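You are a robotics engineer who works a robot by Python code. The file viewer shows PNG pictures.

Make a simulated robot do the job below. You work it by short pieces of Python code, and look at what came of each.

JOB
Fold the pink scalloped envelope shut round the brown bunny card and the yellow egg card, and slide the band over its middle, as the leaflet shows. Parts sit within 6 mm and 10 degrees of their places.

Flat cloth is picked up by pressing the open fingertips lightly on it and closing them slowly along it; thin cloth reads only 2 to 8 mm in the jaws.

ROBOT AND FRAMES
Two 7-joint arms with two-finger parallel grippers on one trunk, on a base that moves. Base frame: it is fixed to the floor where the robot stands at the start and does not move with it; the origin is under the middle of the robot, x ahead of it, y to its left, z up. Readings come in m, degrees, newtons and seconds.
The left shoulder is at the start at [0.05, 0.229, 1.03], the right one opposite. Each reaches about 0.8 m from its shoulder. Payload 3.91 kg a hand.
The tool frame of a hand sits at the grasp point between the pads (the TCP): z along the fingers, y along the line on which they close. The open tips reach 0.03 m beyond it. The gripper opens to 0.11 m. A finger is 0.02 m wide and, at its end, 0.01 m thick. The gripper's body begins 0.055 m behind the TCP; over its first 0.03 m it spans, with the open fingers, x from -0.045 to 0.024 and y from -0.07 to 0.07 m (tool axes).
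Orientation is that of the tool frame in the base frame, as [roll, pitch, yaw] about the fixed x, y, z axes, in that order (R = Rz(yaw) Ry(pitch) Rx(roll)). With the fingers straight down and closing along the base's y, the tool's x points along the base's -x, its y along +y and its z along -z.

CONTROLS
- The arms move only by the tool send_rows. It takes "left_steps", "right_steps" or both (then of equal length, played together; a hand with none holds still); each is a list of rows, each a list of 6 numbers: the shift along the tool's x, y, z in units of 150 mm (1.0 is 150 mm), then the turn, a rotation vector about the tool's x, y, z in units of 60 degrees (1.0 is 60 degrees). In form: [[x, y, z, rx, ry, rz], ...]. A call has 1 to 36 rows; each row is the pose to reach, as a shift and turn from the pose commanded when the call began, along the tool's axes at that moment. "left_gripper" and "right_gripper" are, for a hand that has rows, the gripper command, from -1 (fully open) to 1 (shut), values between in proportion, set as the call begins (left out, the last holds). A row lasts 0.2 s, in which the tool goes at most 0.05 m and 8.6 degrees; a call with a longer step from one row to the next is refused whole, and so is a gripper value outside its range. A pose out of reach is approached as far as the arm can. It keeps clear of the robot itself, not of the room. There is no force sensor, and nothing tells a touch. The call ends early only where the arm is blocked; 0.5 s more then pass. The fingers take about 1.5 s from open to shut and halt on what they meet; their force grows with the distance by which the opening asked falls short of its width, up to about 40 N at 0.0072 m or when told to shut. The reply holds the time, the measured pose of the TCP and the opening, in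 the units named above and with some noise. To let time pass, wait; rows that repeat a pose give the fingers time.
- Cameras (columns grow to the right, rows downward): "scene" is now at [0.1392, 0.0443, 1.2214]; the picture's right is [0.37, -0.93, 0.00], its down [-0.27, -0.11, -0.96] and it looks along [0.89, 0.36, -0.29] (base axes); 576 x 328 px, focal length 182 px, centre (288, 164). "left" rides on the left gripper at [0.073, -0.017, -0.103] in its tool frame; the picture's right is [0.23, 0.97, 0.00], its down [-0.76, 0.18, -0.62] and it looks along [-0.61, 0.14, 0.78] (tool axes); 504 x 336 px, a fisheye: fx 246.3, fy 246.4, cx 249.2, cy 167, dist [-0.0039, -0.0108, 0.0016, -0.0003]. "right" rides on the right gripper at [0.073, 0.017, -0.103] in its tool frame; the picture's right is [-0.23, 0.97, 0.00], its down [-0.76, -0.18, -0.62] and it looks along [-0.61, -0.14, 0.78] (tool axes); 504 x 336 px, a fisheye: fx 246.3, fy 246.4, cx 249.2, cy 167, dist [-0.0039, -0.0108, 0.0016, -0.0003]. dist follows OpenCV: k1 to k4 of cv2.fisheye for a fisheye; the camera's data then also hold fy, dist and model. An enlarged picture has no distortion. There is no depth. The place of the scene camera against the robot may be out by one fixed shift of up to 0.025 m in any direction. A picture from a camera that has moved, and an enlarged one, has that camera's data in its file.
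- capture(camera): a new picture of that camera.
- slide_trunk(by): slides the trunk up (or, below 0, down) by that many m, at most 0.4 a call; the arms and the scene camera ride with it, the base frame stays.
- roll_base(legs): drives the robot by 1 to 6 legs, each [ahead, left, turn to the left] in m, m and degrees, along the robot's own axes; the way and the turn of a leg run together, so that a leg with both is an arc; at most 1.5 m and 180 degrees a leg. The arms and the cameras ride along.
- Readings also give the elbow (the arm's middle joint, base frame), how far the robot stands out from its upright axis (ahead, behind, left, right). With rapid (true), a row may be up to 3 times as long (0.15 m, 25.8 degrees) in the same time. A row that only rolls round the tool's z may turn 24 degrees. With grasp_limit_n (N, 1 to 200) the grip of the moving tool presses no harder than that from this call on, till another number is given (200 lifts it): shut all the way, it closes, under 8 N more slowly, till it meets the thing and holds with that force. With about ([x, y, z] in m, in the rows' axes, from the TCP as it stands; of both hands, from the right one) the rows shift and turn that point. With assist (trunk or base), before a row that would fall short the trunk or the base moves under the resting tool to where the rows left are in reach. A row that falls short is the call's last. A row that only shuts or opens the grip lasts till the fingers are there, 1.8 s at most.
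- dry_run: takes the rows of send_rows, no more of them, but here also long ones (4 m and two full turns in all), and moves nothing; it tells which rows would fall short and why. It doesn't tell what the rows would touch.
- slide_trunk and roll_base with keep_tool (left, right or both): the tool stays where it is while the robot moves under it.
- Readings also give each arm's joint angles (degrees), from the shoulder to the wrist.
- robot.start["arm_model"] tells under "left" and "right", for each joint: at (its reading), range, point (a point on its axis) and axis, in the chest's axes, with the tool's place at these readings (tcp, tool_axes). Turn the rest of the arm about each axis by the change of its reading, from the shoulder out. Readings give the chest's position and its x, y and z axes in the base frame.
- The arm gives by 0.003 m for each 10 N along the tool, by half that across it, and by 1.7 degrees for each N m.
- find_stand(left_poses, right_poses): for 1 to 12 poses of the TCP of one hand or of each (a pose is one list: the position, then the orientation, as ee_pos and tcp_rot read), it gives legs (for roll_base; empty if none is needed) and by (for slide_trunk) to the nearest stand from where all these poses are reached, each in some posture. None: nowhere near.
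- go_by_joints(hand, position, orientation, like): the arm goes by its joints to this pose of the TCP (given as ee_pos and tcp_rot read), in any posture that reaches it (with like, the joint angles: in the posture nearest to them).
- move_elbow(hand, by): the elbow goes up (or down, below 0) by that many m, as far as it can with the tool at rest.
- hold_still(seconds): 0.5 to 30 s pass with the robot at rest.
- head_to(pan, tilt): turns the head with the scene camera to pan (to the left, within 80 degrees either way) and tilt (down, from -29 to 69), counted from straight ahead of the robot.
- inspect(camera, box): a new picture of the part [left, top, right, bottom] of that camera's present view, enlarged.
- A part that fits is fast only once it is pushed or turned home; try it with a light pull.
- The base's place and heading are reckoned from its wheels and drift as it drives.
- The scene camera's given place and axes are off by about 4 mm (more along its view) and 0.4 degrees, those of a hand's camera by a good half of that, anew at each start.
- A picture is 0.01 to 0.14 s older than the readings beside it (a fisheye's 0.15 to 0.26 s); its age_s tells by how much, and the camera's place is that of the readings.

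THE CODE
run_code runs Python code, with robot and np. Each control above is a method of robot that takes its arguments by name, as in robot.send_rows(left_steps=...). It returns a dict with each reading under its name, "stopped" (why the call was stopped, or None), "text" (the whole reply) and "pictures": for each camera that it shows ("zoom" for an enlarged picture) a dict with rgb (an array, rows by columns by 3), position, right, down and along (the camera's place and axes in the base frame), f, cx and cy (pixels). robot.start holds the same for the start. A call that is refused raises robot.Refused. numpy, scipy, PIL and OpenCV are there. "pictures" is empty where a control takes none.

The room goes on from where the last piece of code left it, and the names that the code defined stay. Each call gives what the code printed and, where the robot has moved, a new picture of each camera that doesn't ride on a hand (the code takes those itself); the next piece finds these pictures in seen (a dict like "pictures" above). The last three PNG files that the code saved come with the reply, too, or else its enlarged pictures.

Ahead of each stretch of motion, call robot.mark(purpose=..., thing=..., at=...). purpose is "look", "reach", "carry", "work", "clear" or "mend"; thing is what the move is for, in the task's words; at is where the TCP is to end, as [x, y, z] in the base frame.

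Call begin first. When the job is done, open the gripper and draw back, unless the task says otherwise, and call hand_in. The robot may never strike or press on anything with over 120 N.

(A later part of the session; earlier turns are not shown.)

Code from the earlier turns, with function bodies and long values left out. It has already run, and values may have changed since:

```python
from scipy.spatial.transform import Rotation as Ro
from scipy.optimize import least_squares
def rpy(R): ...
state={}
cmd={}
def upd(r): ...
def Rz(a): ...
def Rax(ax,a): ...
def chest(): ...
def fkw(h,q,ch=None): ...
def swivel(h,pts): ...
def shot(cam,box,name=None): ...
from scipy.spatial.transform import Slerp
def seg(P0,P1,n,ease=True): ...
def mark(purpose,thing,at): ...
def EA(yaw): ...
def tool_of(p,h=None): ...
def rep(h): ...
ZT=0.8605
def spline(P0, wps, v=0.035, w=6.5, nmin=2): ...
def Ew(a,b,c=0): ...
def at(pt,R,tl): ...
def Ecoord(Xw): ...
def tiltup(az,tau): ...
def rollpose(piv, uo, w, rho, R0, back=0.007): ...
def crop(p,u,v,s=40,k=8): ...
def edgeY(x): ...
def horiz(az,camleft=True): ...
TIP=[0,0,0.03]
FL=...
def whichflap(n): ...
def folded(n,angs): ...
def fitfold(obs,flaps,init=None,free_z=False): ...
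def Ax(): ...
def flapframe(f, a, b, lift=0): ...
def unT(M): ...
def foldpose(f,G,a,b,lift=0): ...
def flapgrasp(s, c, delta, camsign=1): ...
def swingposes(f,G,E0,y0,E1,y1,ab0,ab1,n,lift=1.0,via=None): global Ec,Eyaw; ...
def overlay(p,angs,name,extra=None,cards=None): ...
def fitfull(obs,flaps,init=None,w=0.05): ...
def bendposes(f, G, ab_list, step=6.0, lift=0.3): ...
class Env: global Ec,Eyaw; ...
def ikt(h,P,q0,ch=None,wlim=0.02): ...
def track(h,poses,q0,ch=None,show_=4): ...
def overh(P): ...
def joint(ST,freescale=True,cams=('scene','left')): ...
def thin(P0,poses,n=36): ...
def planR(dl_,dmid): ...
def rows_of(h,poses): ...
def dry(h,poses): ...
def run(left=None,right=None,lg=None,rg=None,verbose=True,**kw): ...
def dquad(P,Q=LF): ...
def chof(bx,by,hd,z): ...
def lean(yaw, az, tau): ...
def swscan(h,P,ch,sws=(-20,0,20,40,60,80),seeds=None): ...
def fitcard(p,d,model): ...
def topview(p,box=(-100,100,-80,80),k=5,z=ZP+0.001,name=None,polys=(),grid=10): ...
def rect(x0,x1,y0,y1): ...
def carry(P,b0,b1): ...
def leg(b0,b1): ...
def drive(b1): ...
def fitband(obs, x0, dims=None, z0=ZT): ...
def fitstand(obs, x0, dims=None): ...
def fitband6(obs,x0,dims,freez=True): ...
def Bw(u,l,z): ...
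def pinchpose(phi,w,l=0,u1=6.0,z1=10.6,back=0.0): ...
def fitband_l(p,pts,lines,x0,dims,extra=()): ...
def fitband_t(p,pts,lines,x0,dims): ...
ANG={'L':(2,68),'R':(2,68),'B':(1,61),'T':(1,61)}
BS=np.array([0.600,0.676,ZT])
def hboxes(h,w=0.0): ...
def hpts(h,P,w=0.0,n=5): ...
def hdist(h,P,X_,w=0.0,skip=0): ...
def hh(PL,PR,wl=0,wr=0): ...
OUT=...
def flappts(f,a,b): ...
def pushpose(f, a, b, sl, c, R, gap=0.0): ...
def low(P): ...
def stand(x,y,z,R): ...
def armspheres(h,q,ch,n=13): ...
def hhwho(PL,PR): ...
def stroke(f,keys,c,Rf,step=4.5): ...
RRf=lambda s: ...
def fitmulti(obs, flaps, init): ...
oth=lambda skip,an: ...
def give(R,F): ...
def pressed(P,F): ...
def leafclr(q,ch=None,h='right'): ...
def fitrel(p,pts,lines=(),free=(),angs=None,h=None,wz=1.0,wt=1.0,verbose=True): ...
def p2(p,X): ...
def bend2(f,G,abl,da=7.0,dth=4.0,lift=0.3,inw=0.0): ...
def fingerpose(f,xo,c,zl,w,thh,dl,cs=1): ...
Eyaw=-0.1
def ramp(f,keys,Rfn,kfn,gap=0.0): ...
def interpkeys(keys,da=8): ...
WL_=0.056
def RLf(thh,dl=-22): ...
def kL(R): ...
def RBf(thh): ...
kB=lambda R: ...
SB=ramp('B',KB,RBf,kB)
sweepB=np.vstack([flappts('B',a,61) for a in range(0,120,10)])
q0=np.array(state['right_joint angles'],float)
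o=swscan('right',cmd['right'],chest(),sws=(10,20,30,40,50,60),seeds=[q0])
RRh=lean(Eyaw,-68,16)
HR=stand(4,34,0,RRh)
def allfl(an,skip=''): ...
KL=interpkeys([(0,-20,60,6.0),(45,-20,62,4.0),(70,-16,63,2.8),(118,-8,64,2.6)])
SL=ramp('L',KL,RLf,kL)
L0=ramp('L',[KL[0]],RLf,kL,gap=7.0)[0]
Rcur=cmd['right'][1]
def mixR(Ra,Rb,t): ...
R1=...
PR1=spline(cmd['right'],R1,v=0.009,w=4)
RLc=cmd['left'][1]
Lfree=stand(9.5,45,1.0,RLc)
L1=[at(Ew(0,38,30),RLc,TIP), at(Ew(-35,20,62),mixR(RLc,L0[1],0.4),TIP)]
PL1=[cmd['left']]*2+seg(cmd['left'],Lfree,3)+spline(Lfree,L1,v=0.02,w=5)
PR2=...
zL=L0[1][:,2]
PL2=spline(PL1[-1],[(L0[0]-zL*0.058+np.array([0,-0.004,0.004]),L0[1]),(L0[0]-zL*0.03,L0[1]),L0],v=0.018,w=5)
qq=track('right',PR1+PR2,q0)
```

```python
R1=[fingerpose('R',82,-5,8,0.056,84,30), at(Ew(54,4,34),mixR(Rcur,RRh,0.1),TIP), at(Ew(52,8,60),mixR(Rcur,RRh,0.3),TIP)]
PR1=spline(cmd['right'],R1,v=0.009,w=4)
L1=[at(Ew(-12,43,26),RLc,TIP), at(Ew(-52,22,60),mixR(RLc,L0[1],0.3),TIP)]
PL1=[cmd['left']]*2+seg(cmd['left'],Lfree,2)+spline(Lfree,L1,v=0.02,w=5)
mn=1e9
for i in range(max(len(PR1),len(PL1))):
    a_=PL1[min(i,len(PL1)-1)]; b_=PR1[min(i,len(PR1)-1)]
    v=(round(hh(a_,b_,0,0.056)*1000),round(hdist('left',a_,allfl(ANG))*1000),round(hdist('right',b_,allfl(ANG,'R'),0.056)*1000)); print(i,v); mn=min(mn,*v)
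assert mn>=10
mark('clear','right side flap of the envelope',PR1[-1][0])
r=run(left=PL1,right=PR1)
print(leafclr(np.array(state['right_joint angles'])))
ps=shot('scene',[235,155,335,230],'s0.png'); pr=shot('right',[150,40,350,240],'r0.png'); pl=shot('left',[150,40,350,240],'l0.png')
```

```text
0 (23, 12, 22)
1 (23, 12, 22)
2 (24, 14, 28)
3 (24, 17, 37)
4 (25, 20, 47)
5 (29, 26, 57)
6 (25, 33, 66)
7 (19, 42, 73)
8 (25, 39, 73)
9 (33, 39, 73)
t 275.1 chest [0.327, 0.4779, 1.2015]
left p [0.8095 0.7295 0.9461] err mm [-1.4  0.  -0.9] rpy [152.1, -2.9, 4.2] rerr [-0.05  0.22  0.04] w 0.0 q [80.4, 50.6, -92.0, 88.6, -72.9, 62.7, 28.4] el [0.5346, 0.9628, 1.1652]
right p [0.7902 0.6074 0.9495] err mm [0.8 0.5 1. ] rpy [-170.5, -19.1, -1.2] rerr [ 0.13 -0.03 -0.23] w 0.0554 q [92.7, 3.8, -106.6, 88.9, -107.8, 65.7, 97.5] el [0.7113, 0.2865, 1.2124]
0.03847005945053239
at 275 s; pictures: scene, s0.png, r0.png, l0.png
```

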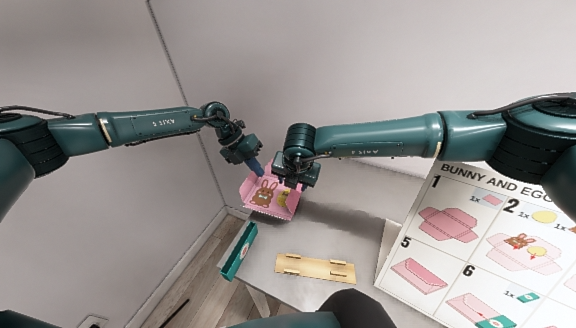

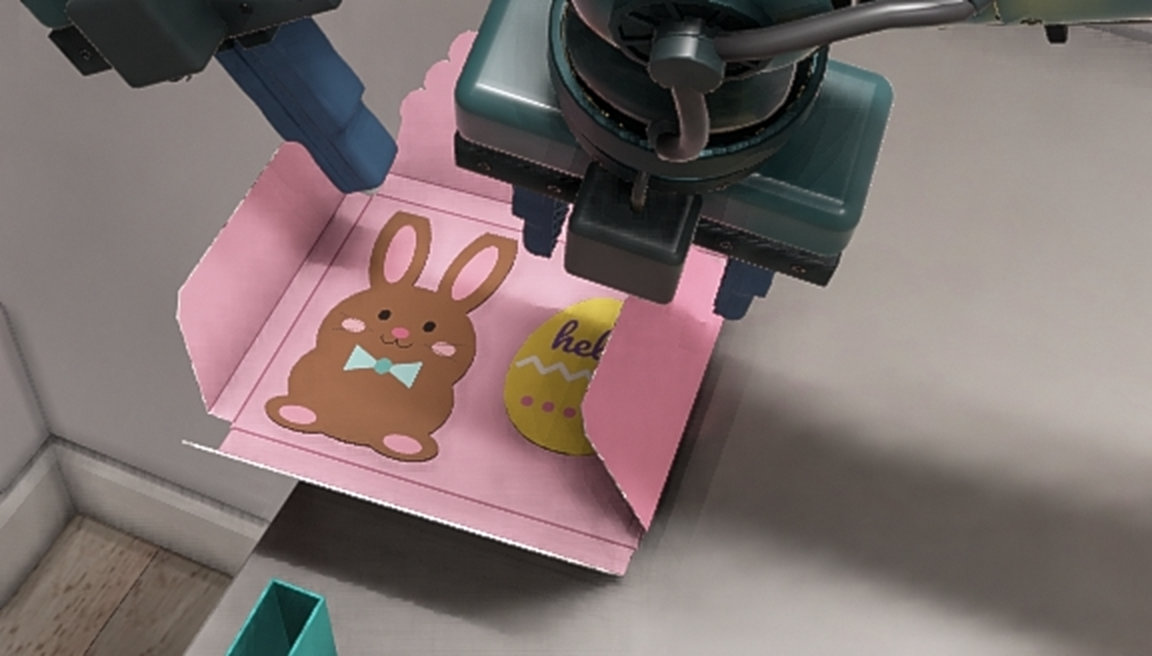

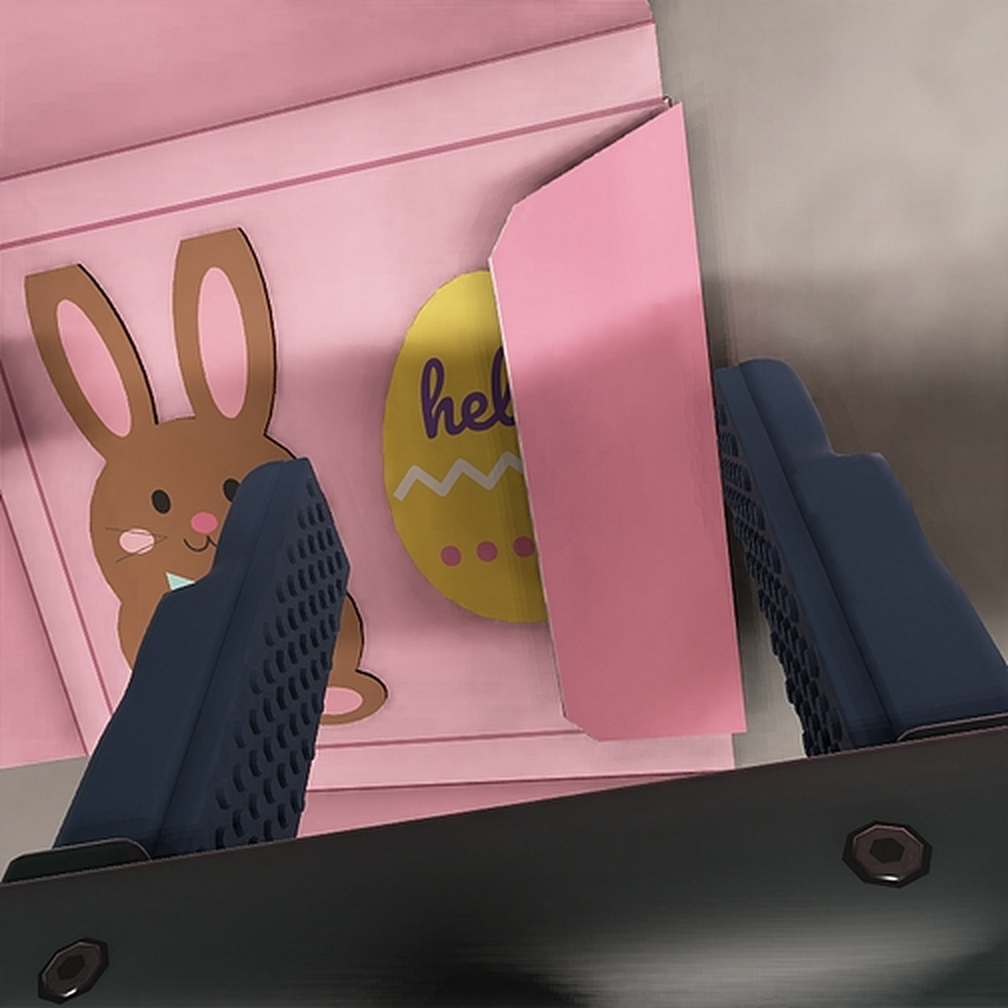

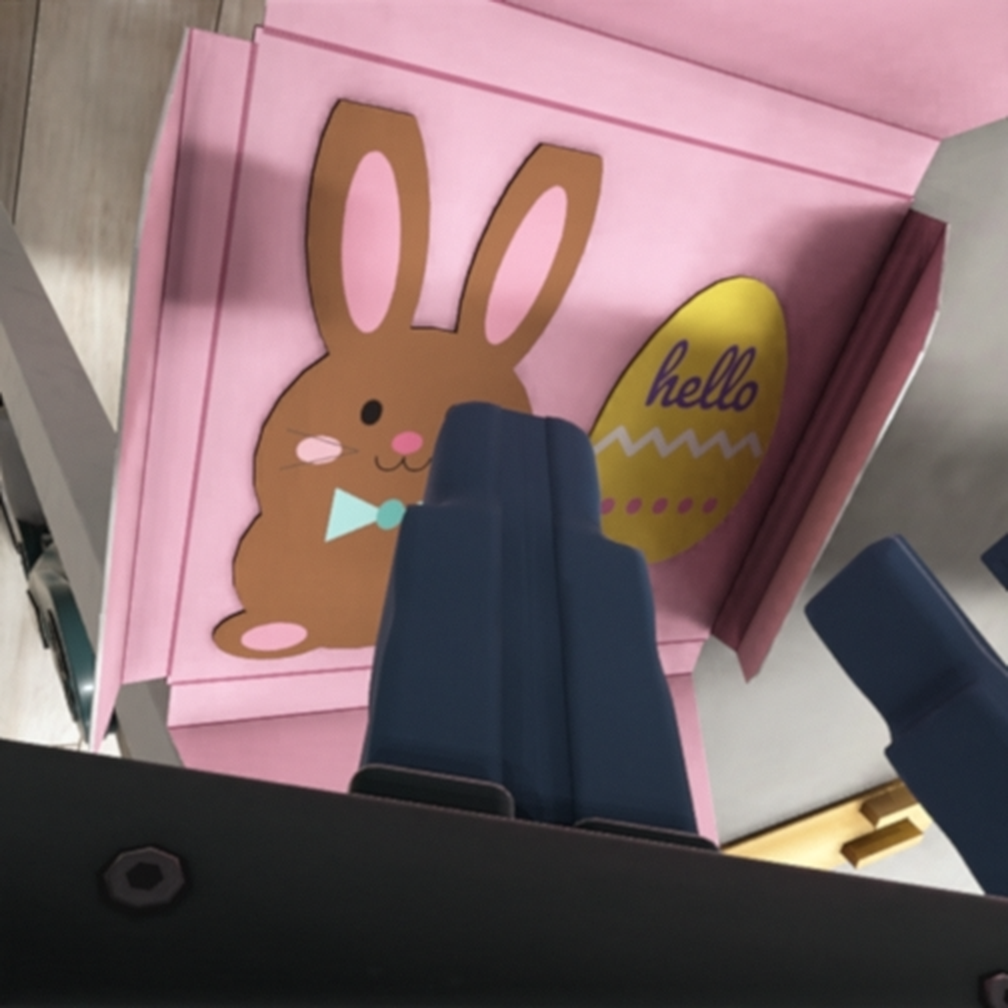

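```python
def cardpos(p,x,uvs,z=1.5):
    A=EA(Eyaw+x[3])@Ro.from_rotvec(np.radians([x[4],x[5],0])).as_matrix(); O=Ew(*x[:3])
    out=[]
    for uv in uvs:
        s=least_squares(lambda e:p2(p,O+A@np.r_[e,z]/1000)-uv,[0,0]); out.append(s.x.round(1).tolist())
    return out
x,an,_=fitrel(pl,{'TL':(257,27),'iLt':(254,43),'gLt':(189,29),'gLb':(121,683),'iLb':(166,679),'BL':(168,685),'gBL':(168,727),'TR':(914,198),'gTR':(941,139),'gRt':(946,224),'iRb':(710,632),'BR':(706,640),'gBR':(694,673),'rf0':(749,682),'lf0':(95,751)},
  [],['Ra','Rb','La','Lb'],h='left',wz=0.2,wt=0.3)
print('knot, eggdot',cardpos(pl,x,[(390,513),(660,505)]),'ear tips',cardpos(pl,x,[(338,100),(415,115),(541,145),(601,156)]))
x,an,_=fitrel(pr,{'TR':(669,97),'gTR':(655,22),'gRt':(681,102),'rf3':(513,207),'rf2':(490,259),'rf1':(564,715),'rf0':(598,740),'gRb':(746,732)},
  [('TL','TR',(5,246)),('gTL','gTR',(5,180)),('BL','BR',(330,746)),('gBL','gBR',(320,789)),('iLb','iLt',(110,715)),('iLb','iLt',(3,345))],['Ra','Rb'],h='right',wz=0.2,wt=0.3)
print('eggdot',cardpos(pr,x,[(523,547)]))
x,an=fitrel(ps,{'gBR':(624,575),'gBL':(219,449),'gRb':(648,533),'rf0':(592,446),'rf1':(582,401),'lf1':(177,290),'lf0':(181,332),'gLb':(208,414),'gLt':(346,194),'lf3':(288,141)},[],['Ra','Rb'])
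print('knot',cardpos(ps,x,[(383,366)]))
```

```text
dE [-2.79  1.12  0.39 -0.39 -0.6   0.48] angles {'Ra': 77.5, 'Rb': 57.6, 'La': 1.3, 'Lb': 68.7} sd [0.2 0.1 0.3 0.1 0.2 0.2 4.7 5.3 2.8 2.9] rms 1.17
tip in E [-51.2  19.4  57.3] cmd tip [-52.  22.  60.] diff [ 0.8 -2.6 -2.7]
knot, eggdot [[-35.3, -19.0], [35.6, -16.5]] ear tips [[-61.7, 52.8], [-48.5, 53.3], [-23.9, 53.2], [-11.0, 53.7]]
dE [ 1.69  3.19 -0.43 -0.46 -0.13 -0.52] angles {'Ra': 75.5, 'Rb': 59.0} sd [0.3 0.1 0.3 0.1 0.2 0.3 2.2 2.5] rms 1.28
tip in E [52.2  7.8 61.2] cmd tip [52.  8. 60.] diff [ 0.2 -0.2  1.2]
eggdot [[35.7, -16.8]]
dE [-2.03  0.46 -0.43  0.04  0.33  0.3 ] angles {'Ra': 64.7, 'Rb': 69.7} sd [0.5 0.7 0.9 0.2 0.3 0.3 3.8 4.6] rms 2.14
knot [[-34.3, -18.7]]
at 275 s; pictures: none, as the robot has not moved
```

```python
ANG['R']=(76.5,58.5); Ec=Ew(-0.4,0.0,0.7).copy(); Eyaw=-0.4
RRh=lean(Eyaw,-68,16); HR=stand(4,34,0,RRh)
mark('reach','envelope panel (hold it down)',HR[0])
r=robot.move_elbow(hand='right',by=0.07); upd(r)
q0=np.array(state['right_joint angles'],float); print(q0,state['right_elbow'],leafclr(q0),state['right_ee_pos'],cmd['right'][0], r['stopped'])
SL=ramp('L',KL,RLf,kL); L0=ramp('L',[KL[0]],RLf,kL,gap=7.0)[0]
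PR2=spline(cmd['right'],[at(Ew(14,31,54),mixR(Rcur,RRh,0.8),TIP),(HR[0]+np.array([0,0,0.02]),RRh),(HR[0]+np.array([0,0,0.003]),RRh)],v=0.012,w=4)
zL=L0[1][:,2]
PL2=spline(cmd['left'],[(L0[0]-zL*0.058+np.array([0,-0.004,0.004]),L0[1]),(L0[0]-zL*0.03,L0[1]),L0],v=0.016,w=5)
for i in range(max(len(PR2),len(PL2))):
    a_=PL2[min(i,len(PL2)-1)]; b_=PR2[min(i,len(PR2)-1)]
    print(i,Ecoord(b_[0]+b_[1]@TIP).round(0),round(hh(a_,b_,0.056,max(0,0.056-0.012*i))*1000),round(hdist('left',a_,allfl(ANG,'L'),0.056)*1000),round(hdist('right',b_,allfl(ANG),max(0,0.056-0.012*i))*1000), Ecoord(a_[0]+a_[1]@kL(a_[1])).round(0))
qq=track('right',PR2,q0); print([round(leafclr(q),3) for q in qq])
print(dry('right',PR2),dry('left',PL2+SL))
```

```text
[ 105.9   -2.4 -122.5   88.8  -94.8   50.7  101.1] [0.6981, 0.3188, 1.2774] 0.0895415083377823 [0.7905, 0.6073, 0.9492] [0.7894 0.6069 0.9485] None
0 [47. 12. 60.] 34 72 17 [-85.  -3.  46.]
1 [39. 17. 59.] 43 73 15 [-94. -17.  46.]
2 [32. 22. 58.] 49 65 13 [-103.  -30.   46.]
3 [24. 26. 57.] 55 59 12 [-109.  -39.   45.]
4 [18. 30. 55.] 61 57 20 [-112.  -42.   45.]
5 [13. 32. 53.] 65 57 27 [-111.  -40.   41.]
6 [ 8. 33. 44.] 58 51 29 [-105.  -33.   24.]
7 [ 5. 34. 31.] 53 47 22 [-99. -28.  11.]
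8 [ 4. 34. 21.] 46 38 19 [-94. -23.   2.]
9 [ 4. 34. 13.] 40 31 17 [-89. -20.  -5.]
10 [ 4. 34.  6.] 39 31 16 [-89. -20.  -5.]
max err 0.0 at 4/11 margins [66. 13. 26. 43. 72. 50. 75.] end [  82.  -10. -106.   45.  -71.   65.   57.]
[0.083, 0.075, 0.067, 0.058, 0.05, 0.043, 0.038, 0.033, 0.031, 0.03, 0.029]
every row is in reach every row is in reach
at 276 s; pictures: scene
```

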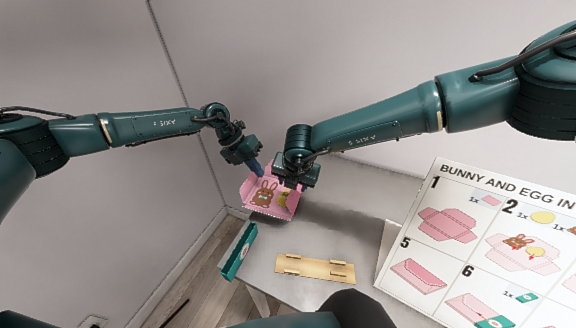

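```python
HR32=pressed(HR,[0,0,-32])
PR2=spline(cmd['right'],[at(Ew(14,31,56),mixR(Rcur,RRh,0.8),TIP),(HR[0]+np.array([0,0,0.02]),RRh),(HR[0]+np.array([0,0,0.002]),RRh)],v=0.013,w=4)
PR2+=seg(PR2[-1],HR32,4)
PL2=spline(cmd['left'],[at(Ew(-74,-12,70),mixR(cmd['left'][1],L0[1],0.7),TIP),(L0[0]-zL*0.062+np.array([0,-0.003,0.005]),L0[1]),(L0[0]-zL*0.03,L0[1]),L0],v=0.014,w=5)
for a_ in PL2: print(Ecoord(a_[0]+a_[1]@kL(a_[1])).round(0),end=' ')
r=run(left=PL2,right=PR2+[PR2[-1]],lg=0.056,rg=0.001)
print(leafclr(np.array(state['right_joint angles'])))
rep('left');rep('right')
ps=shot('scene',[235,155,335,230],'s0.png'); pr=shot('right',[150,40,350,240],'r0.png'); pl=shot('left',[130,20,330,220],'l0.png')
```

```text
[-79.   5.  49.] [-83.  -2.  51.] [-88. -11.  53.] [-95. -19.  54.] [-104.  -31.   53.] [-113.  -42.   51.] [-114.  -42.   45.] [-108.  -37.   32.] [-103.  -31.   18.] [-98. -27.   9.] [-93. -23.   1.] [-89. -20.  -5.] t 279.9 chest [0.3261, 0.4765, 1.2035]
left p [0.7706 0.7456 0.8953] err mm [ 0.8  0.9 -1.2] rpy [148.3, -19.1, 11.1] rerr [ 0.23 -0.13  0.15] w 0.0563 q [70.3, 63.4, -94.7, 105.3, -91.9, 36.0, 35.9] el [0.4724, 0.993, 1.1502]
right p [0.8299 0.6523 0.8913] err mm [ 2.1 -1.   8. ] rpy [-165.2, 5.9, 0.0] rerr [-0.05 -0.13 -0.38] w 0.0002 q [82.8, -10.8, -108.8, 43.3, -68.2, 63.7, 56.0] el [0.6889, 0.3661, 1.1583]
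0.03277833873449597
left cam-pose [0.7703 0.7454 0.8951] err mm [ 0.5  0.7 -1.4] rerr [ 0.24 -0.11  0.07]
right cam-pose [0.8282 0.6501 0.8917] err mm [ 0.4 -3.2  8.4] rerr [-0.21  0.08 -0.4 ]
at 280 s; pictures: scene, s0.png, r0.png, l0.png
```

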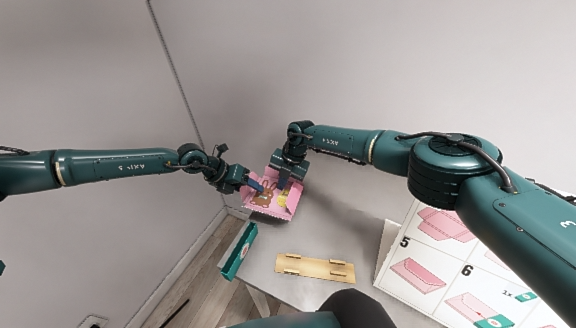

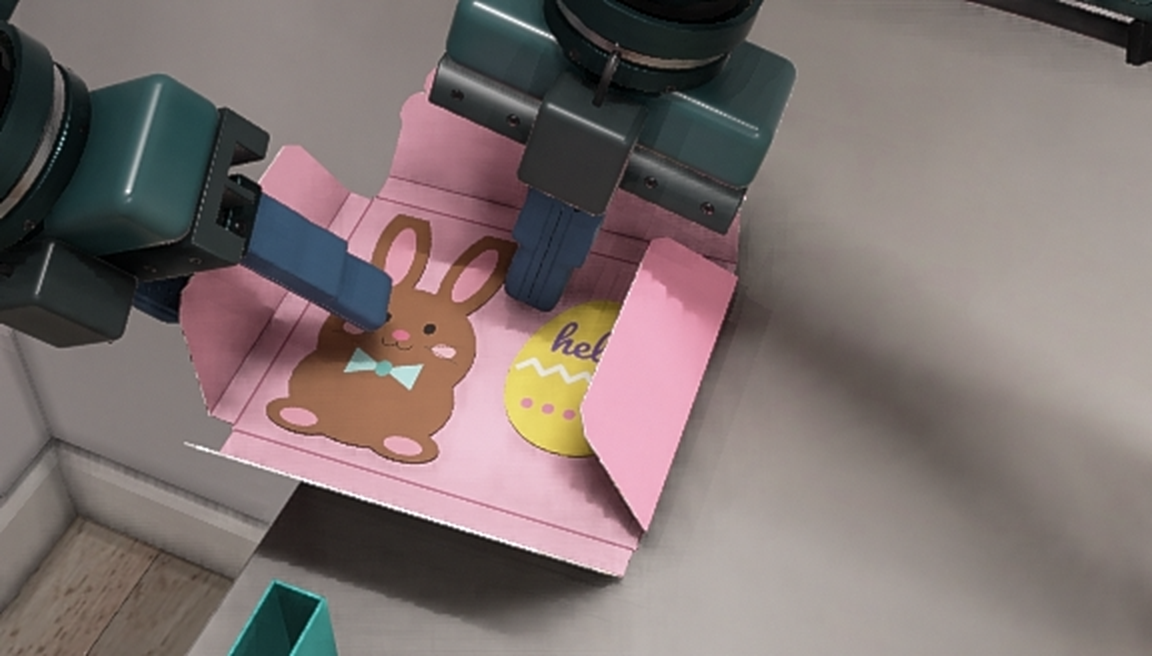

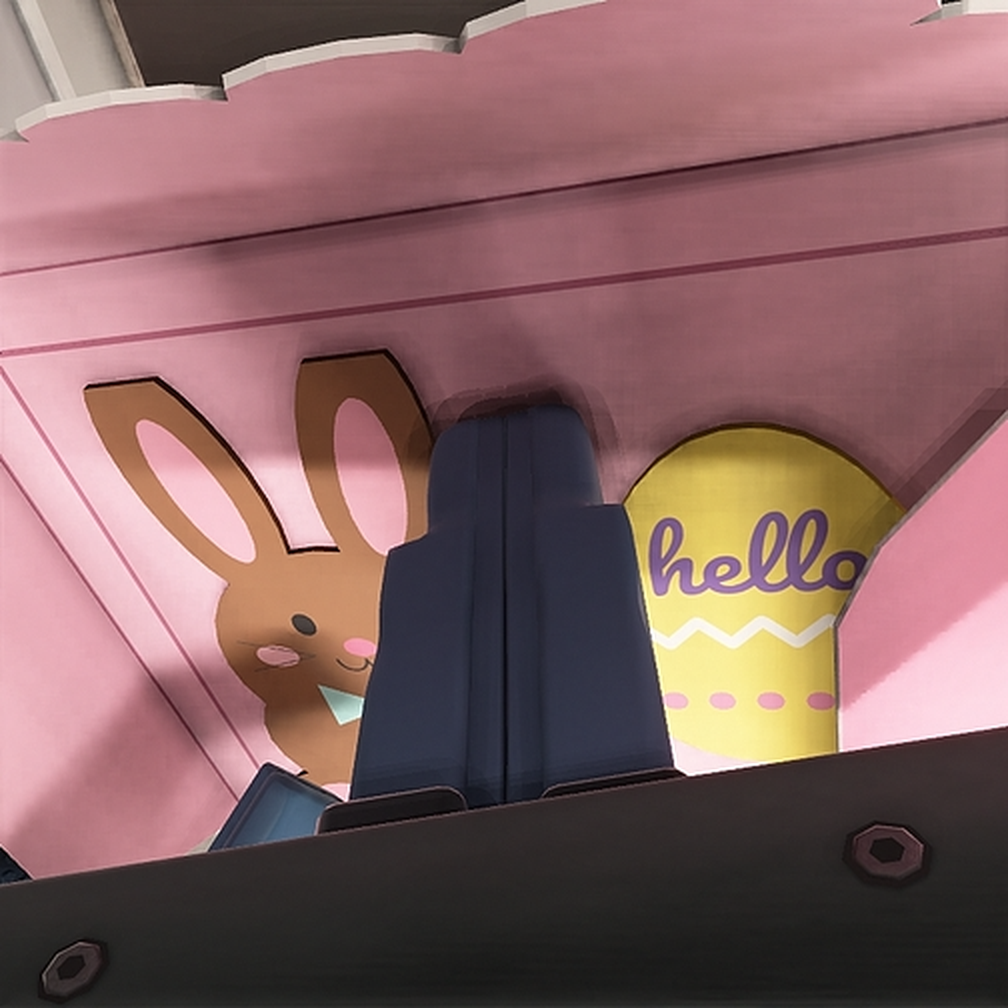

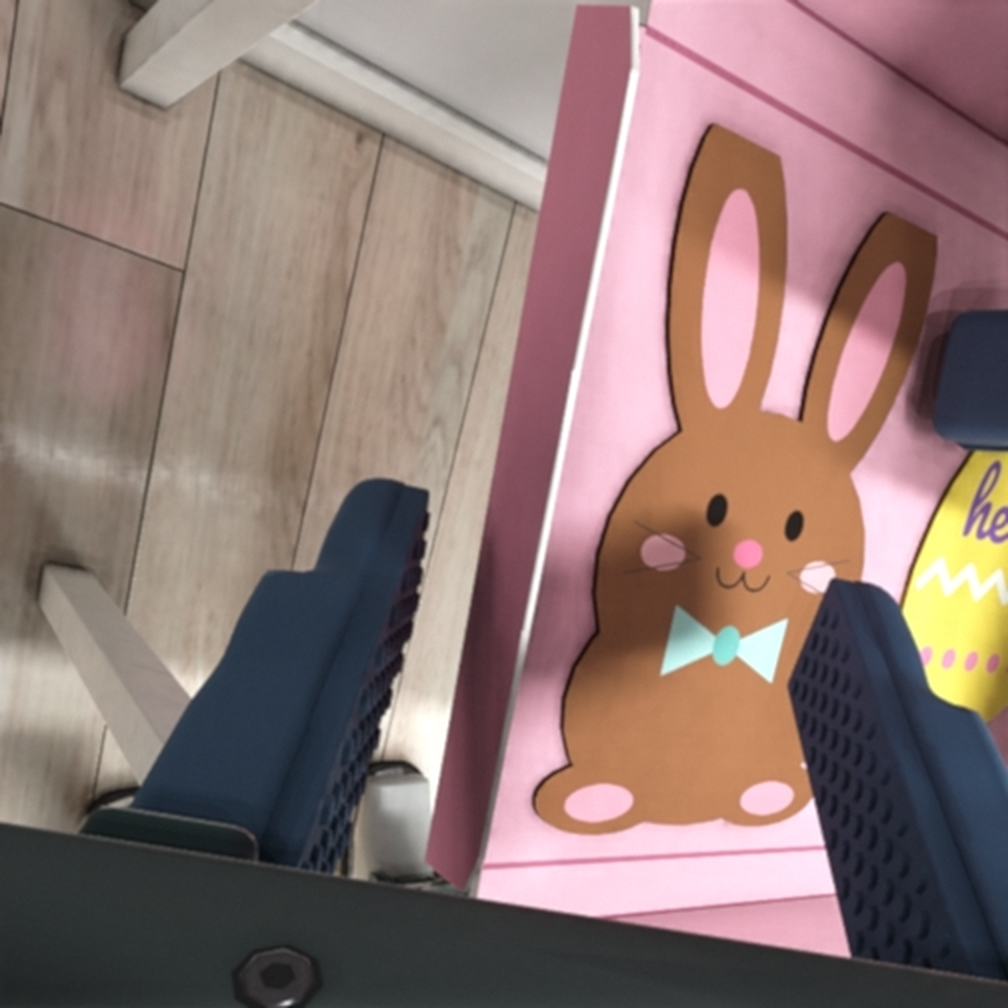

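```python
x,an,dL=fitrel(pl,{'TL':(645,26),'gLt':(577,6),'lf3':(634,8),'lf2':(636,70),'gLb':(426,859),(-34.9,-18.9,1.5):(726,645),(-61.7,52.8,1.5):(712,124),(-11.0,53.7,1.5):(936,236)},
  [('TL','TR',(1005,234)),('gTL','gTR',(792,2)),('gTL','gTR',(1005,152)),('BL','BR',(485,867)),('BL','BR',(822,847)),('gBL','gBR',(600,917)),('lf2','lf1',(482,885))],['La','Lb'],h='left',wz=0.3,wt=0.5)
```

```text
dE [-2.29  1.03  0.32  0.04 -0.31  1.02] angles {'La': -1.1, 'Lb': 70.8} sd [0.2 0.1 0.3 0.1 0.2 0.3 2.5 2.5] rms 1.32
tip in E [-65.3 -11.2   9. ] cmd tip [-66.6 -10.7  11.9] diff [ 1.3 -0.5 -3. ]
at 280 s; pictures: none, as the robot has not moved
```

```python
def shiftE(P,d): return (P[0]+EA(Eyaw)@np.array(d,float)/1000,P[1])
SLc=[shiftE(P,(-0.4,0,1.3)) for P in SL]
for k,P in zip(KL,SLc): print(k.round(1),Ecoord(P[0]+P[1]@kL(P[1])).round(1))
mark('work','left side flap of the envelope',SLc[-1][0])
rows=seg(cmd['left'],SLc[0],2)+SLc[1:-1]
r=run(left=rows+[rows[-1]])
rep('left')
ps=shot('scene',[235,155,335,230],'s0.png'); pr=shot('right',[110,40,310,240],'r0.png'); pl=shot('left',[130,20,330,220],'l0.png')
```

```text
[  0. -20.  60.   6.] [-82.4 -20.   -4. ]
[  7.9 -20.   60.3   5.7] [-82.6 -20.   -2.3]
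[ 15.7 -20.   60.7   5.3] [-82.6 -20.   -0.7]
[ 23.6 -20.   61.    5. ] [-82.3 -20.    0.9]
[ 31.5 -20.   61.4   4.6] [-82.  -20.    2.4]
[ 39.3 -20.   61.7   4.3] [-81.4 -20.    3.9]
[ 47.2 -19.6  62.1   3.9] [-80.7 -19.6   5.2]
[ 55.1 -18.4  62.4   3.5] [-79.9 -18.4   6.5]
[ 62.9 -17.1  62.7   3.1] [-78.9 -17.1   7.6]
[ 70.8 -15.9  63.    2.8] [-78.2 -15.9   8.3]
[ 78.7 -14.6  63.2   2.8] [-77.3 -14.6   8.7]
[ 86.5 -13.2  63.3   2.7] [-76.3 -13.2   8.9]
[ 94.4 -11.9  63.5   2.7] [-75.3 -11.9   9. ]
[102.3 -10.6  63.7   2.7] [-74.3 -10.6   8.9]
[110.1  -9.3  63.8   2.6] [-73.3  -9.3   8.7]
[118.   -8.   64.    2.6] [-72.3  -8.    8.4]
t 283.4 chest [0.3261, 0.4766, 1.2035]
left p [0.7806 0.7263 0.9089] err mm [ 0.2  0.1 -1. ] rpy [152.0, -19.6, 10.0] rerr [-0.08  0.03  0.27] w 0.0563 q [73.1, 60.2, -94.5, 106.9, -99.6, 40.9, 45.3] el [0.4834, 0.9842, 1.1522]
left cam-pose [0.7804 0.729  0.9092] err mm [-0.   2.9 -0.7] rerr [-0.03 -0.15  0.29]
at 283 s; pictures: scene, s0.png, r0.png, l0.png
```

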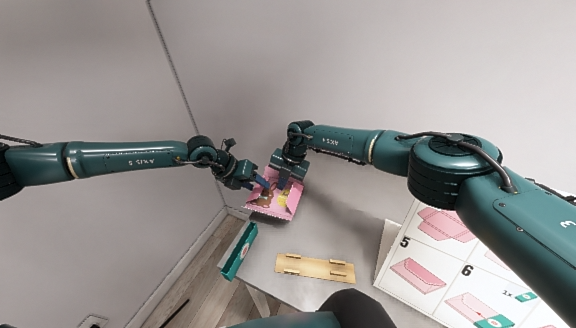

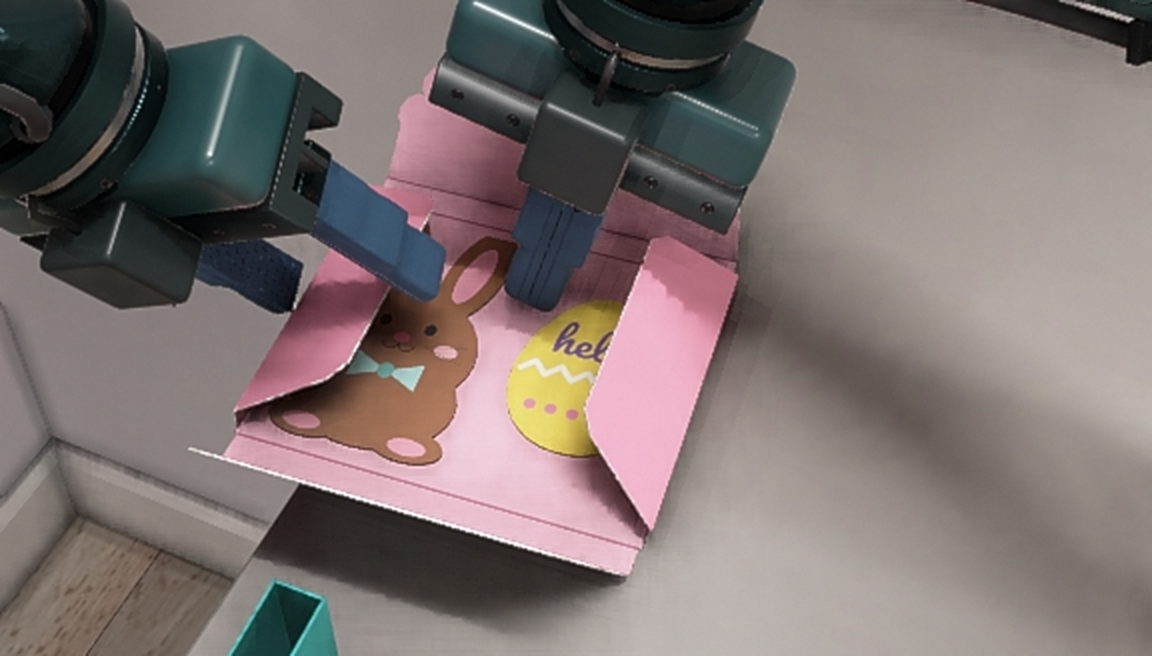

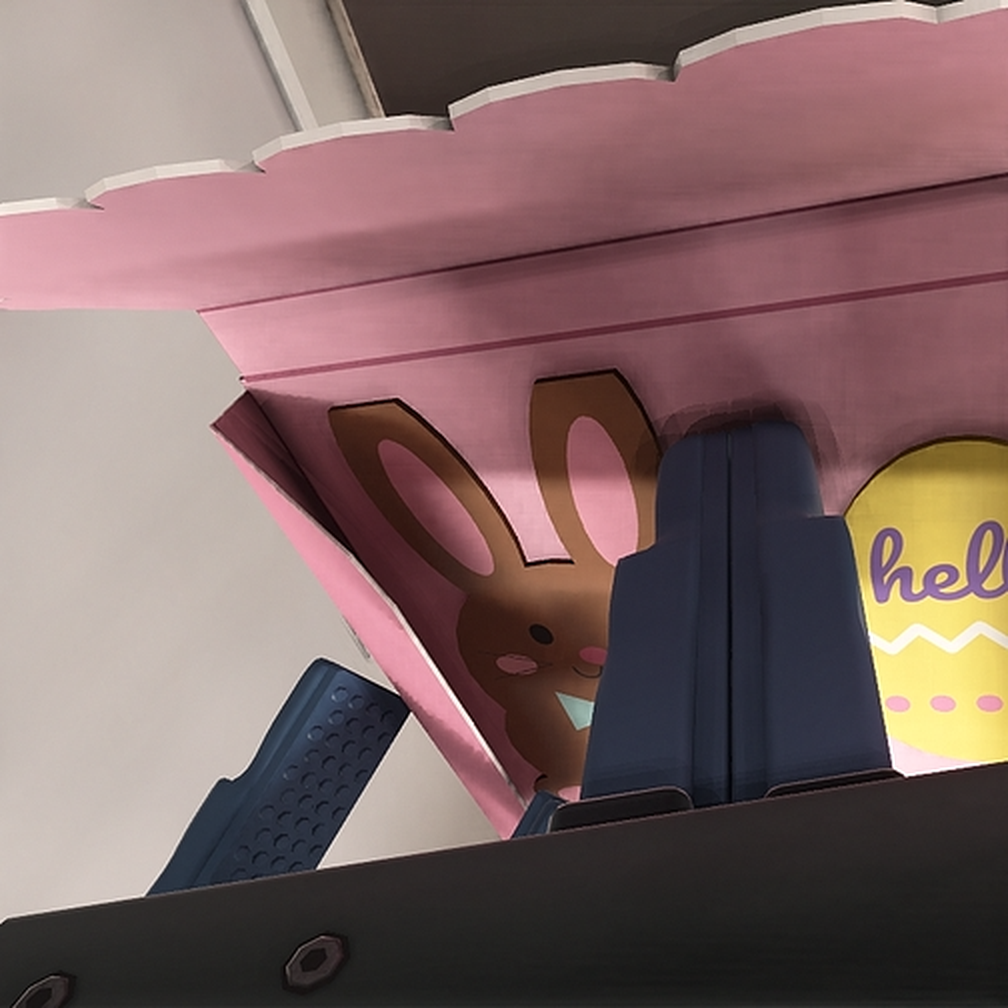

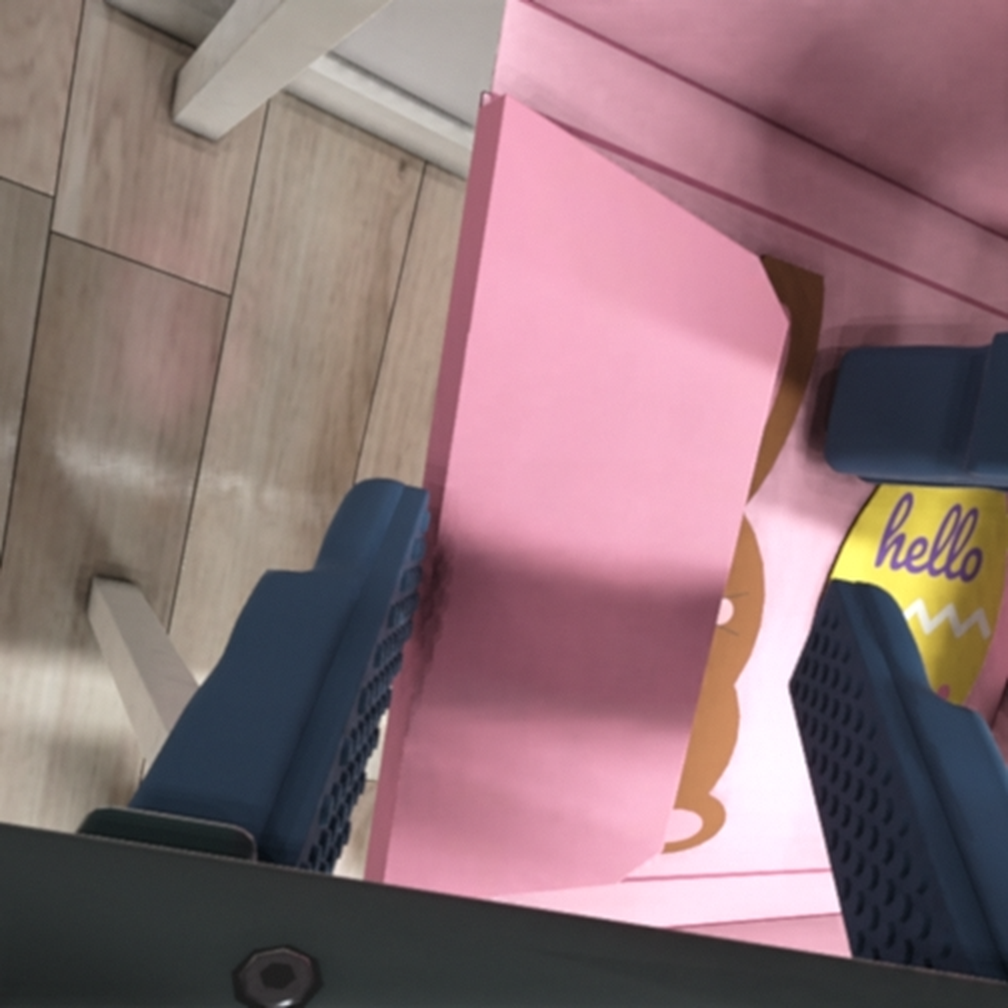

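```python
an=dict(ANG); an['L']=(90,68)
x,an,dL=fitrel(pl,{'TL':(483,92),'gLt':(505,94),'lf3':(761,256),'lf2':(788,321),'lf1':(664,853),'lf0':(624,881)},
  [('TL','TR',(1005,318)),('TL','TR',(600,143)),('gTL','gTR',(530,3)),('gTL','gTR',(1005,238)),('BL','BR',(660,877)),('BL','BR',(828,871)),('gBL','gBR',(700,924)),('gLt','gLb',(384,880)),('iLt','iLb',(365,878))],['La','Lb'],angs=an,h='left',wz=0.3,wt=0.5)
P=tool_of(pl,'left'); A=EA(Eyaw+x[3])@Ro.from_rotvec(np.radians([x[4],x[5],0])).as_matrix(); print('corner',(A.T@(P[0]+P[1]@kL(P[1])-Ew(*x[:3]))*1000).round(1))
x,an,dR=fitrel(pr,{'TL':(241,378),'iLt':(248,391),'gLt':(212,428),'lf3':(350,553),'lf2':(397,608),'gTL':(199,312),(-61.7,52.8,1.5):(329,412),(-11.0,53.7,1.5):(616,372)},
  [('TL','TR',(1005,276)),('gTL','gTR',(1005,175)),('lf2','lf1',(524,805)),('gLt','gLb',(503,838))],['La','Lb'],angs=an,h='right',wz=0.3,wt=0.5)
```

```text
dE [-2.27  1.73  1.65  0.8  -0.42  0.19] angles {'La': 86.9, 'Lb': 63.2} sd [0.3 0.1 0.3 0.1 0.2 0.4 1.6 1.9] rms 1.07
tip in E [-50.6  -1.1  21.9] cmd tip [-49.8  -0.   24.4] diff [-0.7 -1.1 -2.5]
corner [-74.1 -10.    6. ]
dE [ 1.97  0.4  -3.28  0.19  0.38  1.04] angles {'La': 83.7, 'Lb': 63.0} sd [0.7 0.5 1.2 0.2 0.3 0.5 2.3 2.5] rms 1.19
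tip in E [ 4.1 33.6  5.5] cmd tip [ 2.8 33.5 -6. ] diff [ 1.3  0.  11.5]
at 283 s; pictures: none, as the robot has not moved
```

```python
Pn=shiftE(cmd['left'],(4.0,3.0,0.3)); print(hh(Pn,HR,0.056,0))
rows=seg(cmd['left'],Pn,4)
r=run(left=rows+[rows[-1]])
rep('left')
pr=shot('right',[110,40,310,240],'r0.png'); pl=shot('left',[130,20,330,220],'l0.png')
```

```text
0.016504186211438218
t 284.6 chest [0.326, 0.4766, 1.2035]
left p [0.7837 0.7225 0.9088] err mm [ 0.4  0.4 -1.4] rpy [152.0, -19.6, 10.0] rerr [-0.08  0.03  0.27] w 0.0564 q [73.2, 59.3, -94.3, 106.4, -99.9, 41.1, 45.8] el [0.4892, 0.985, 1.1507]
left cam-pose [0.7833 0.7238 0.9098] err mm [-0.1  1.6 -0.4] rerr [ 0.04 -0.16  0.26]
at 285 s; pictures: scene, r0.png, l0.png
```

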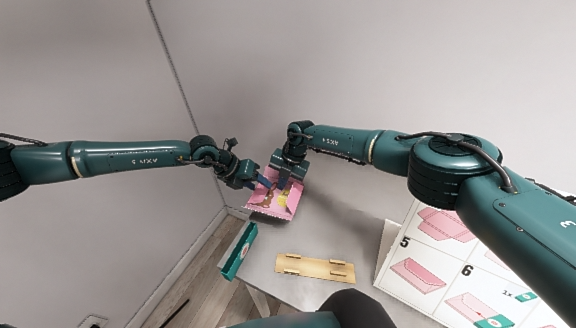

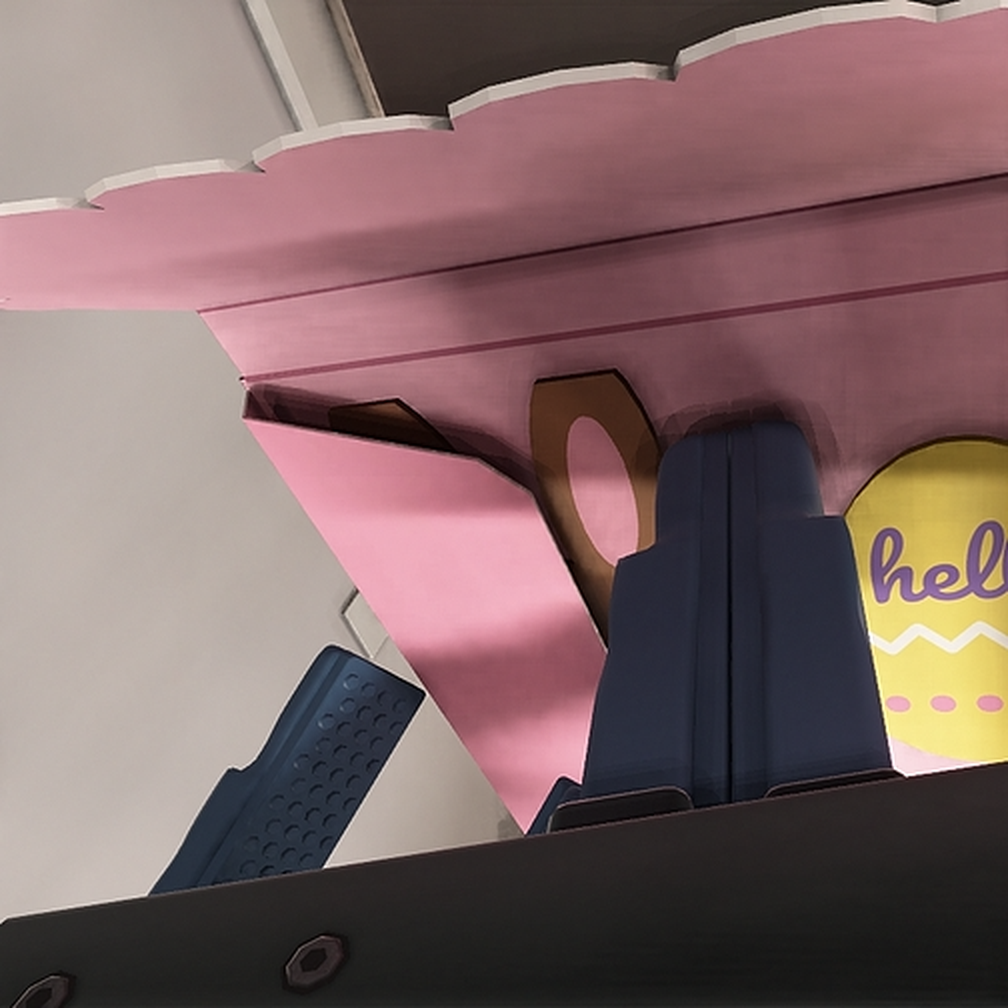

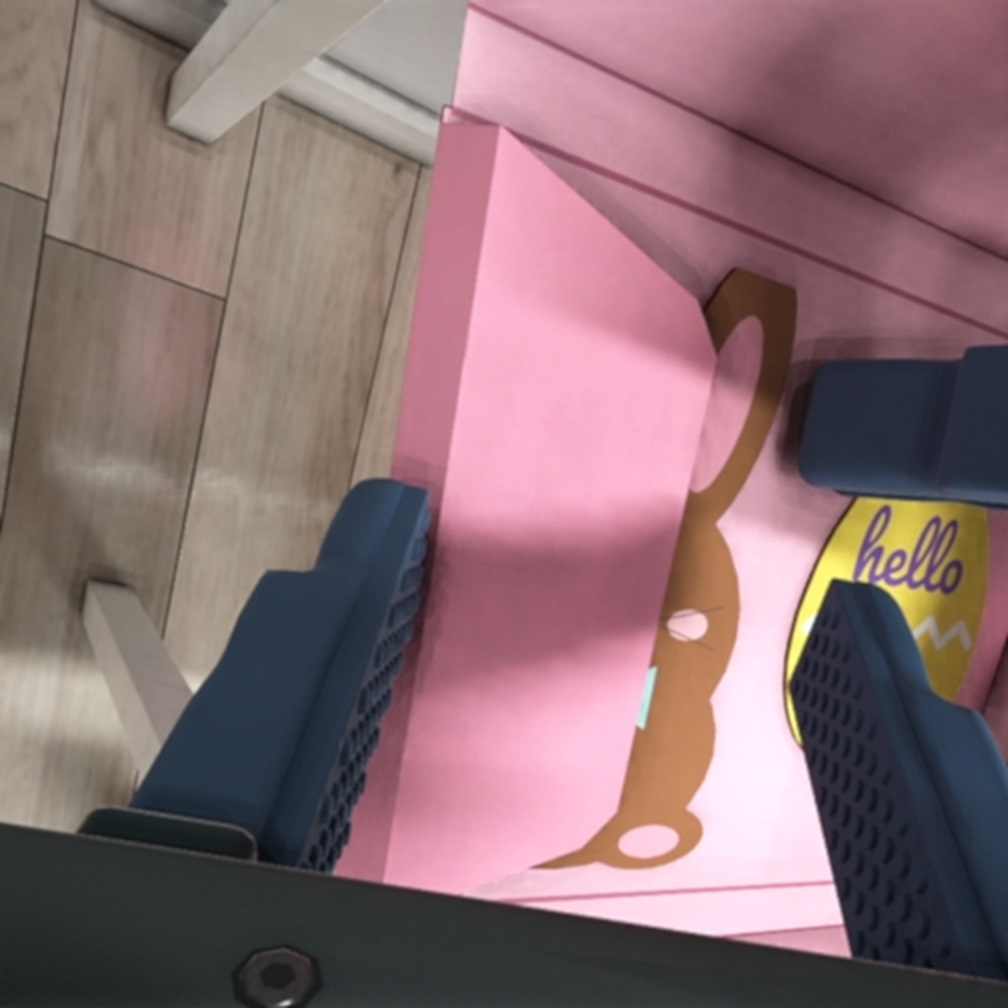

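```python
an=dict(ANG); an['L']=(118,64)
x,an,dL=fitrel(pl,{'TL':(445,107),'iLt':(442,123),'gLt':(499,126),'lf3':(699,300),'lf2':(716,355),'gTL':(470,5),(-11.0,53.7,1.5):(795,290)},
  [('TL','TR',(1005,335)),('TL','TR',(600,171)),('gTL','gTR',(1005,259)),('BL','BR',(520,901)),('BL','BR',(830,884)),('gBL','gBR',(730,937)),('gLt','gLb',(384,880)),('iLt','iLb',(335,872)),('lf2','lf1',(619,810))],['La','Lb'],angs=an,h='left',wz=0.3,wt=0.5)
P=tool_of(pl,'left'); A=EA(Eyaw+x[3])@Ro.from_rotvec(np.radians([x[4],x[5],0])).as_matrix(); print('corner',(A.T@(P[0]+P[1]@kL(P[1])-Ew(*x[:3]))*1000).round(1))
x,an,dR=fitrel(pr,{'TL':(241,378),'iLt':(248,391),'gLt':(244,418),'lf3':(479,461),'lf2':(532,494),'gTL':(199,312),(-11.0,53.7,1.5):(616,372)},
  [('TL','TR',(1005,276)),('gTL','gTR',(1005,175)),('lf2','lf1',(605,650)),('gLt','gLb',(524,833))],['La','Lb'],angs=an,h='right',wz=0.3,wt=0.5)
```

```text
dE [-1.86  1.15  2.37  0.74 -0.39 -0.07] angles {'La': 118.1, 'Lb': 63.4} sd [0.2 0.1 0.3 0.1 0.3 0.4 2.1 2. ] rms 0.90
tip in E [-45.6   2.3  22. ] cmd tip [-45.8   3.   24.7] diff [ 0.2 -0.7 -2.7]
corner [-69.2  -6.7   6.3]
dE [ 2.19  0.5  -2.99  0.12  0.43  1.15] angles {'La': 119.1, 'Lb': 61.0} sd [0.7 0.5 1.1 0.2 0.3 0.5 1.7 2. ] rms 1.05
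tip in E [ 3.9 33.4  5.2] cmd tip [ 2.8 33.5 -6. ] diff [ 1.  -0.1 11.2]
at 285 s; pictures: none, as the robot has not moved
```

```python
ANG['L']=(78.5,62.5); Ec=Ew(0.2,0.2,0.7).copy(); Eyaw=0.0
print(hboxes('left',0.056))
def hb2(h,w):
    B=hboxes(h,0.0); out=[]
    for s in(1,-1):
        for b,th in((B[0],0.010),(B[1],0.018)):
            y0,y1=sorted((s*w/2,s*(w/2+th))); out.append([b[0],b[1],y0,y1,b[4],b[5]])
    return np.array(out+list(B[2:]))
def hd2(h,P,X_,w,who=False):
    Q=(np.atleast_2d(X_)-P[0])@P[1]; B=hb2(h,w)
    d=np.array([np.linalg.norm(np.maximum(np.maximum(b[::2]-Q,Q-b[1::2]),0),axis=1).min() for b in B])
    return (round(d.min()*1000,1),int(d.argmin())) if who else round(d.min()*1000,1)
def dense(f,a,b,ns=15,nc=25):
    u0,dd,g=FL[f]; lat=np.abs(np.cross([0,0,1.],u0)); O_=np.array(OUT[f],float); out=[]
    ar,t=np.radians(a),np.radians(a+b)
    for s in np.linspace(0,O_[-1,0],ns):
        hw=np.interp(s,O_[:,0],O_[:,1])
        for c in np.linspace(-hw,hw,nc):
            e=u0*(dd+g*np.cos(ar)+s*np.cos(t))+lat*c; out.append(Ew(e[0],e[1],0.4+g*np.sin(ar)+s*np.sin(t)))
    return np.array(out)
def alld(an,skip=''): return np.vstack([dense(f,*an[f]) for f in 'LRBT' if f not in skip])
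print(BS)
bandpts=np.array([np.array([0.600,0.676,ZT])+Rz(-3)@np.array([l,s,z]) for l in np.linspace(-0.0625,0.0625,15) for s in(-0.009,0.009) for z in (0.01,0.025,0.0455)])
tablepts=np.array([[x,edgeY(x)-d,ZT] for x in np.arange(0.56,1.0,0.003) for d in (0,0.005,0.01,0.02,0.03,0.04)])
def RBf(thh,side=10):
    Rm=Rax(EA(Eyaw)[:,0],(90-thh))@lean(Eyaw,90+Eyaw,side)
    return Rm
print(rpy(RBf(58)),RBf(58)[:,2])
kB=lambda R: np.array([0.01,WL_/2+0.001,0.03])
KB=interpkeys([(0,-62,58,6.0),(40,-62,64,3.8),(70,-54,74,2.6),(95,-42,77,2.4),(118,-32,78,2.4)],da=7)
SB=ramp('B',KB,RBf,kB); B0=ramp('B',[KB[0]],RBf,kB,gap=6.0)[0]
for k,P in zip(KB,SB): print(k.round(1),Ecoord(P[0]+P[1]@kB(P[1])).round(1),'table',hd2('left',P,tablepts,WL_),'band',hd2('left',P,bandpts,WL_),'hh',round(hh(P,HR,WL_,0)*1000),'L',hd2('left',P,dense('L',*ANG['L']),WL_))
```

```text
[[-0.01   0.01  -0.038  0.038  0.005  0.03 ]
 [-0.012  0.012 -0.046  0.046 -0.055  0.005]
 [-0.024  0.024 -0.066  0.066 -0.105 -0.055]
 [-0.048 -0.02  -0.02   0.02  -0.095 -0.055]
 [-0.045  0.045 -0.045  0.045 -0.15  -0.105]
 [-0.06   0.06  -0.06   0.06  -0.24  -0.15 ]
 [ 0.058  0.102 -0.041  0.003 -0.134 -0.09 ]]
[0.6    0.676  0.8605]
[170. -32.   0.] [ 0.5219 -0.1736 -0.8352]
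[  0. -62.  58.   6.] [-62.  -67.9  -5.2] table 8.2 band 22.9 hh 105 L 21.0
[  6.9 -62.   59.    5.6] [-62.  -68.2  -3.5] table 10.1 band 24.2 hh 104 L 20.5
[ 13.9 -62.   60.1   5.2] [-62.  -68.2  -1.7] table 11.1 band 25.9 hh 103 L 19.9
[ 20.8 -62.   61.1   4.9] [-62.  -68.1  -0. ] table 10.8 band 27.8 hh 101 L 19.1
[ 27.8 -62.   62.2   4.5] [-62.  -67.8   1.6] table 10.6 band 29.8 hh 100 L 18.3
[ 34.7 -62.   63.2   4.1] [-62.  -67.4   3.2] table 10.3 band 31.7 hh 98 L 17.4
[ 41.6 -61.6  64.5   3.7] [-61.6 -66.7   4.7] table 9.6 band 33.7 hh 96 L 16.6
[ 48.6 -59.7  66.9   3.5] [-59.7 -66.    5.9] table 7.6 band 36.2 hh 91 L 16.5
[ 55.5 -57.9  69.2   3.2] [-57.9 -65.1   7.1] table 5.9 band 38.4 hh 86 L 16.3
[ 62.5 -56.   71.5   2.9] [-56.  -64.1   8.1] table 5.2 band 40.7 hh 81 L 16.0
[ 69.4 -54.2  73.8   2.6] [-54.2 -62.9   9. ] table 5.6 band 41.6 hh 76 L 15.4
[ 76.4 -51.   74.8   2.5] [-51.  -61.7   9.5] table 5.5 band 41.2 hh 71 L 15.7
[ 83.3 -47.6  75.6   2.5] [-47.6 -60.6   9.8] table 5.7 band 40.9 hh 66 L 16.0
[ 90.2 -44.3  76.4   2.4] [-44.3 -59.4  10. ] table 5.5 band 40.9 hh 61 L 16.4
[ 97.2 -41.1  77.1   2.4] [-41.1 -58.2  10. ] table 5.5 band 41.2 hh 56 L 15.9
[104.1 -38.   77.4   2.4] [-38.  -57.1   9.9] table 5.6 band 41.6 hh 52 L 15.6
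[111.1 -35.   77.7   2.4] [-35.  -55.9   9.6] table 5.3 band 42.2 hh 49 L 15.8
[118.  -32.   78.    2.4] [-32.  -54.8   9.1] table 4.9 band 42.9 hh 45 L 13.0
at 285 s; pictures: none, as the robot has not moved
```

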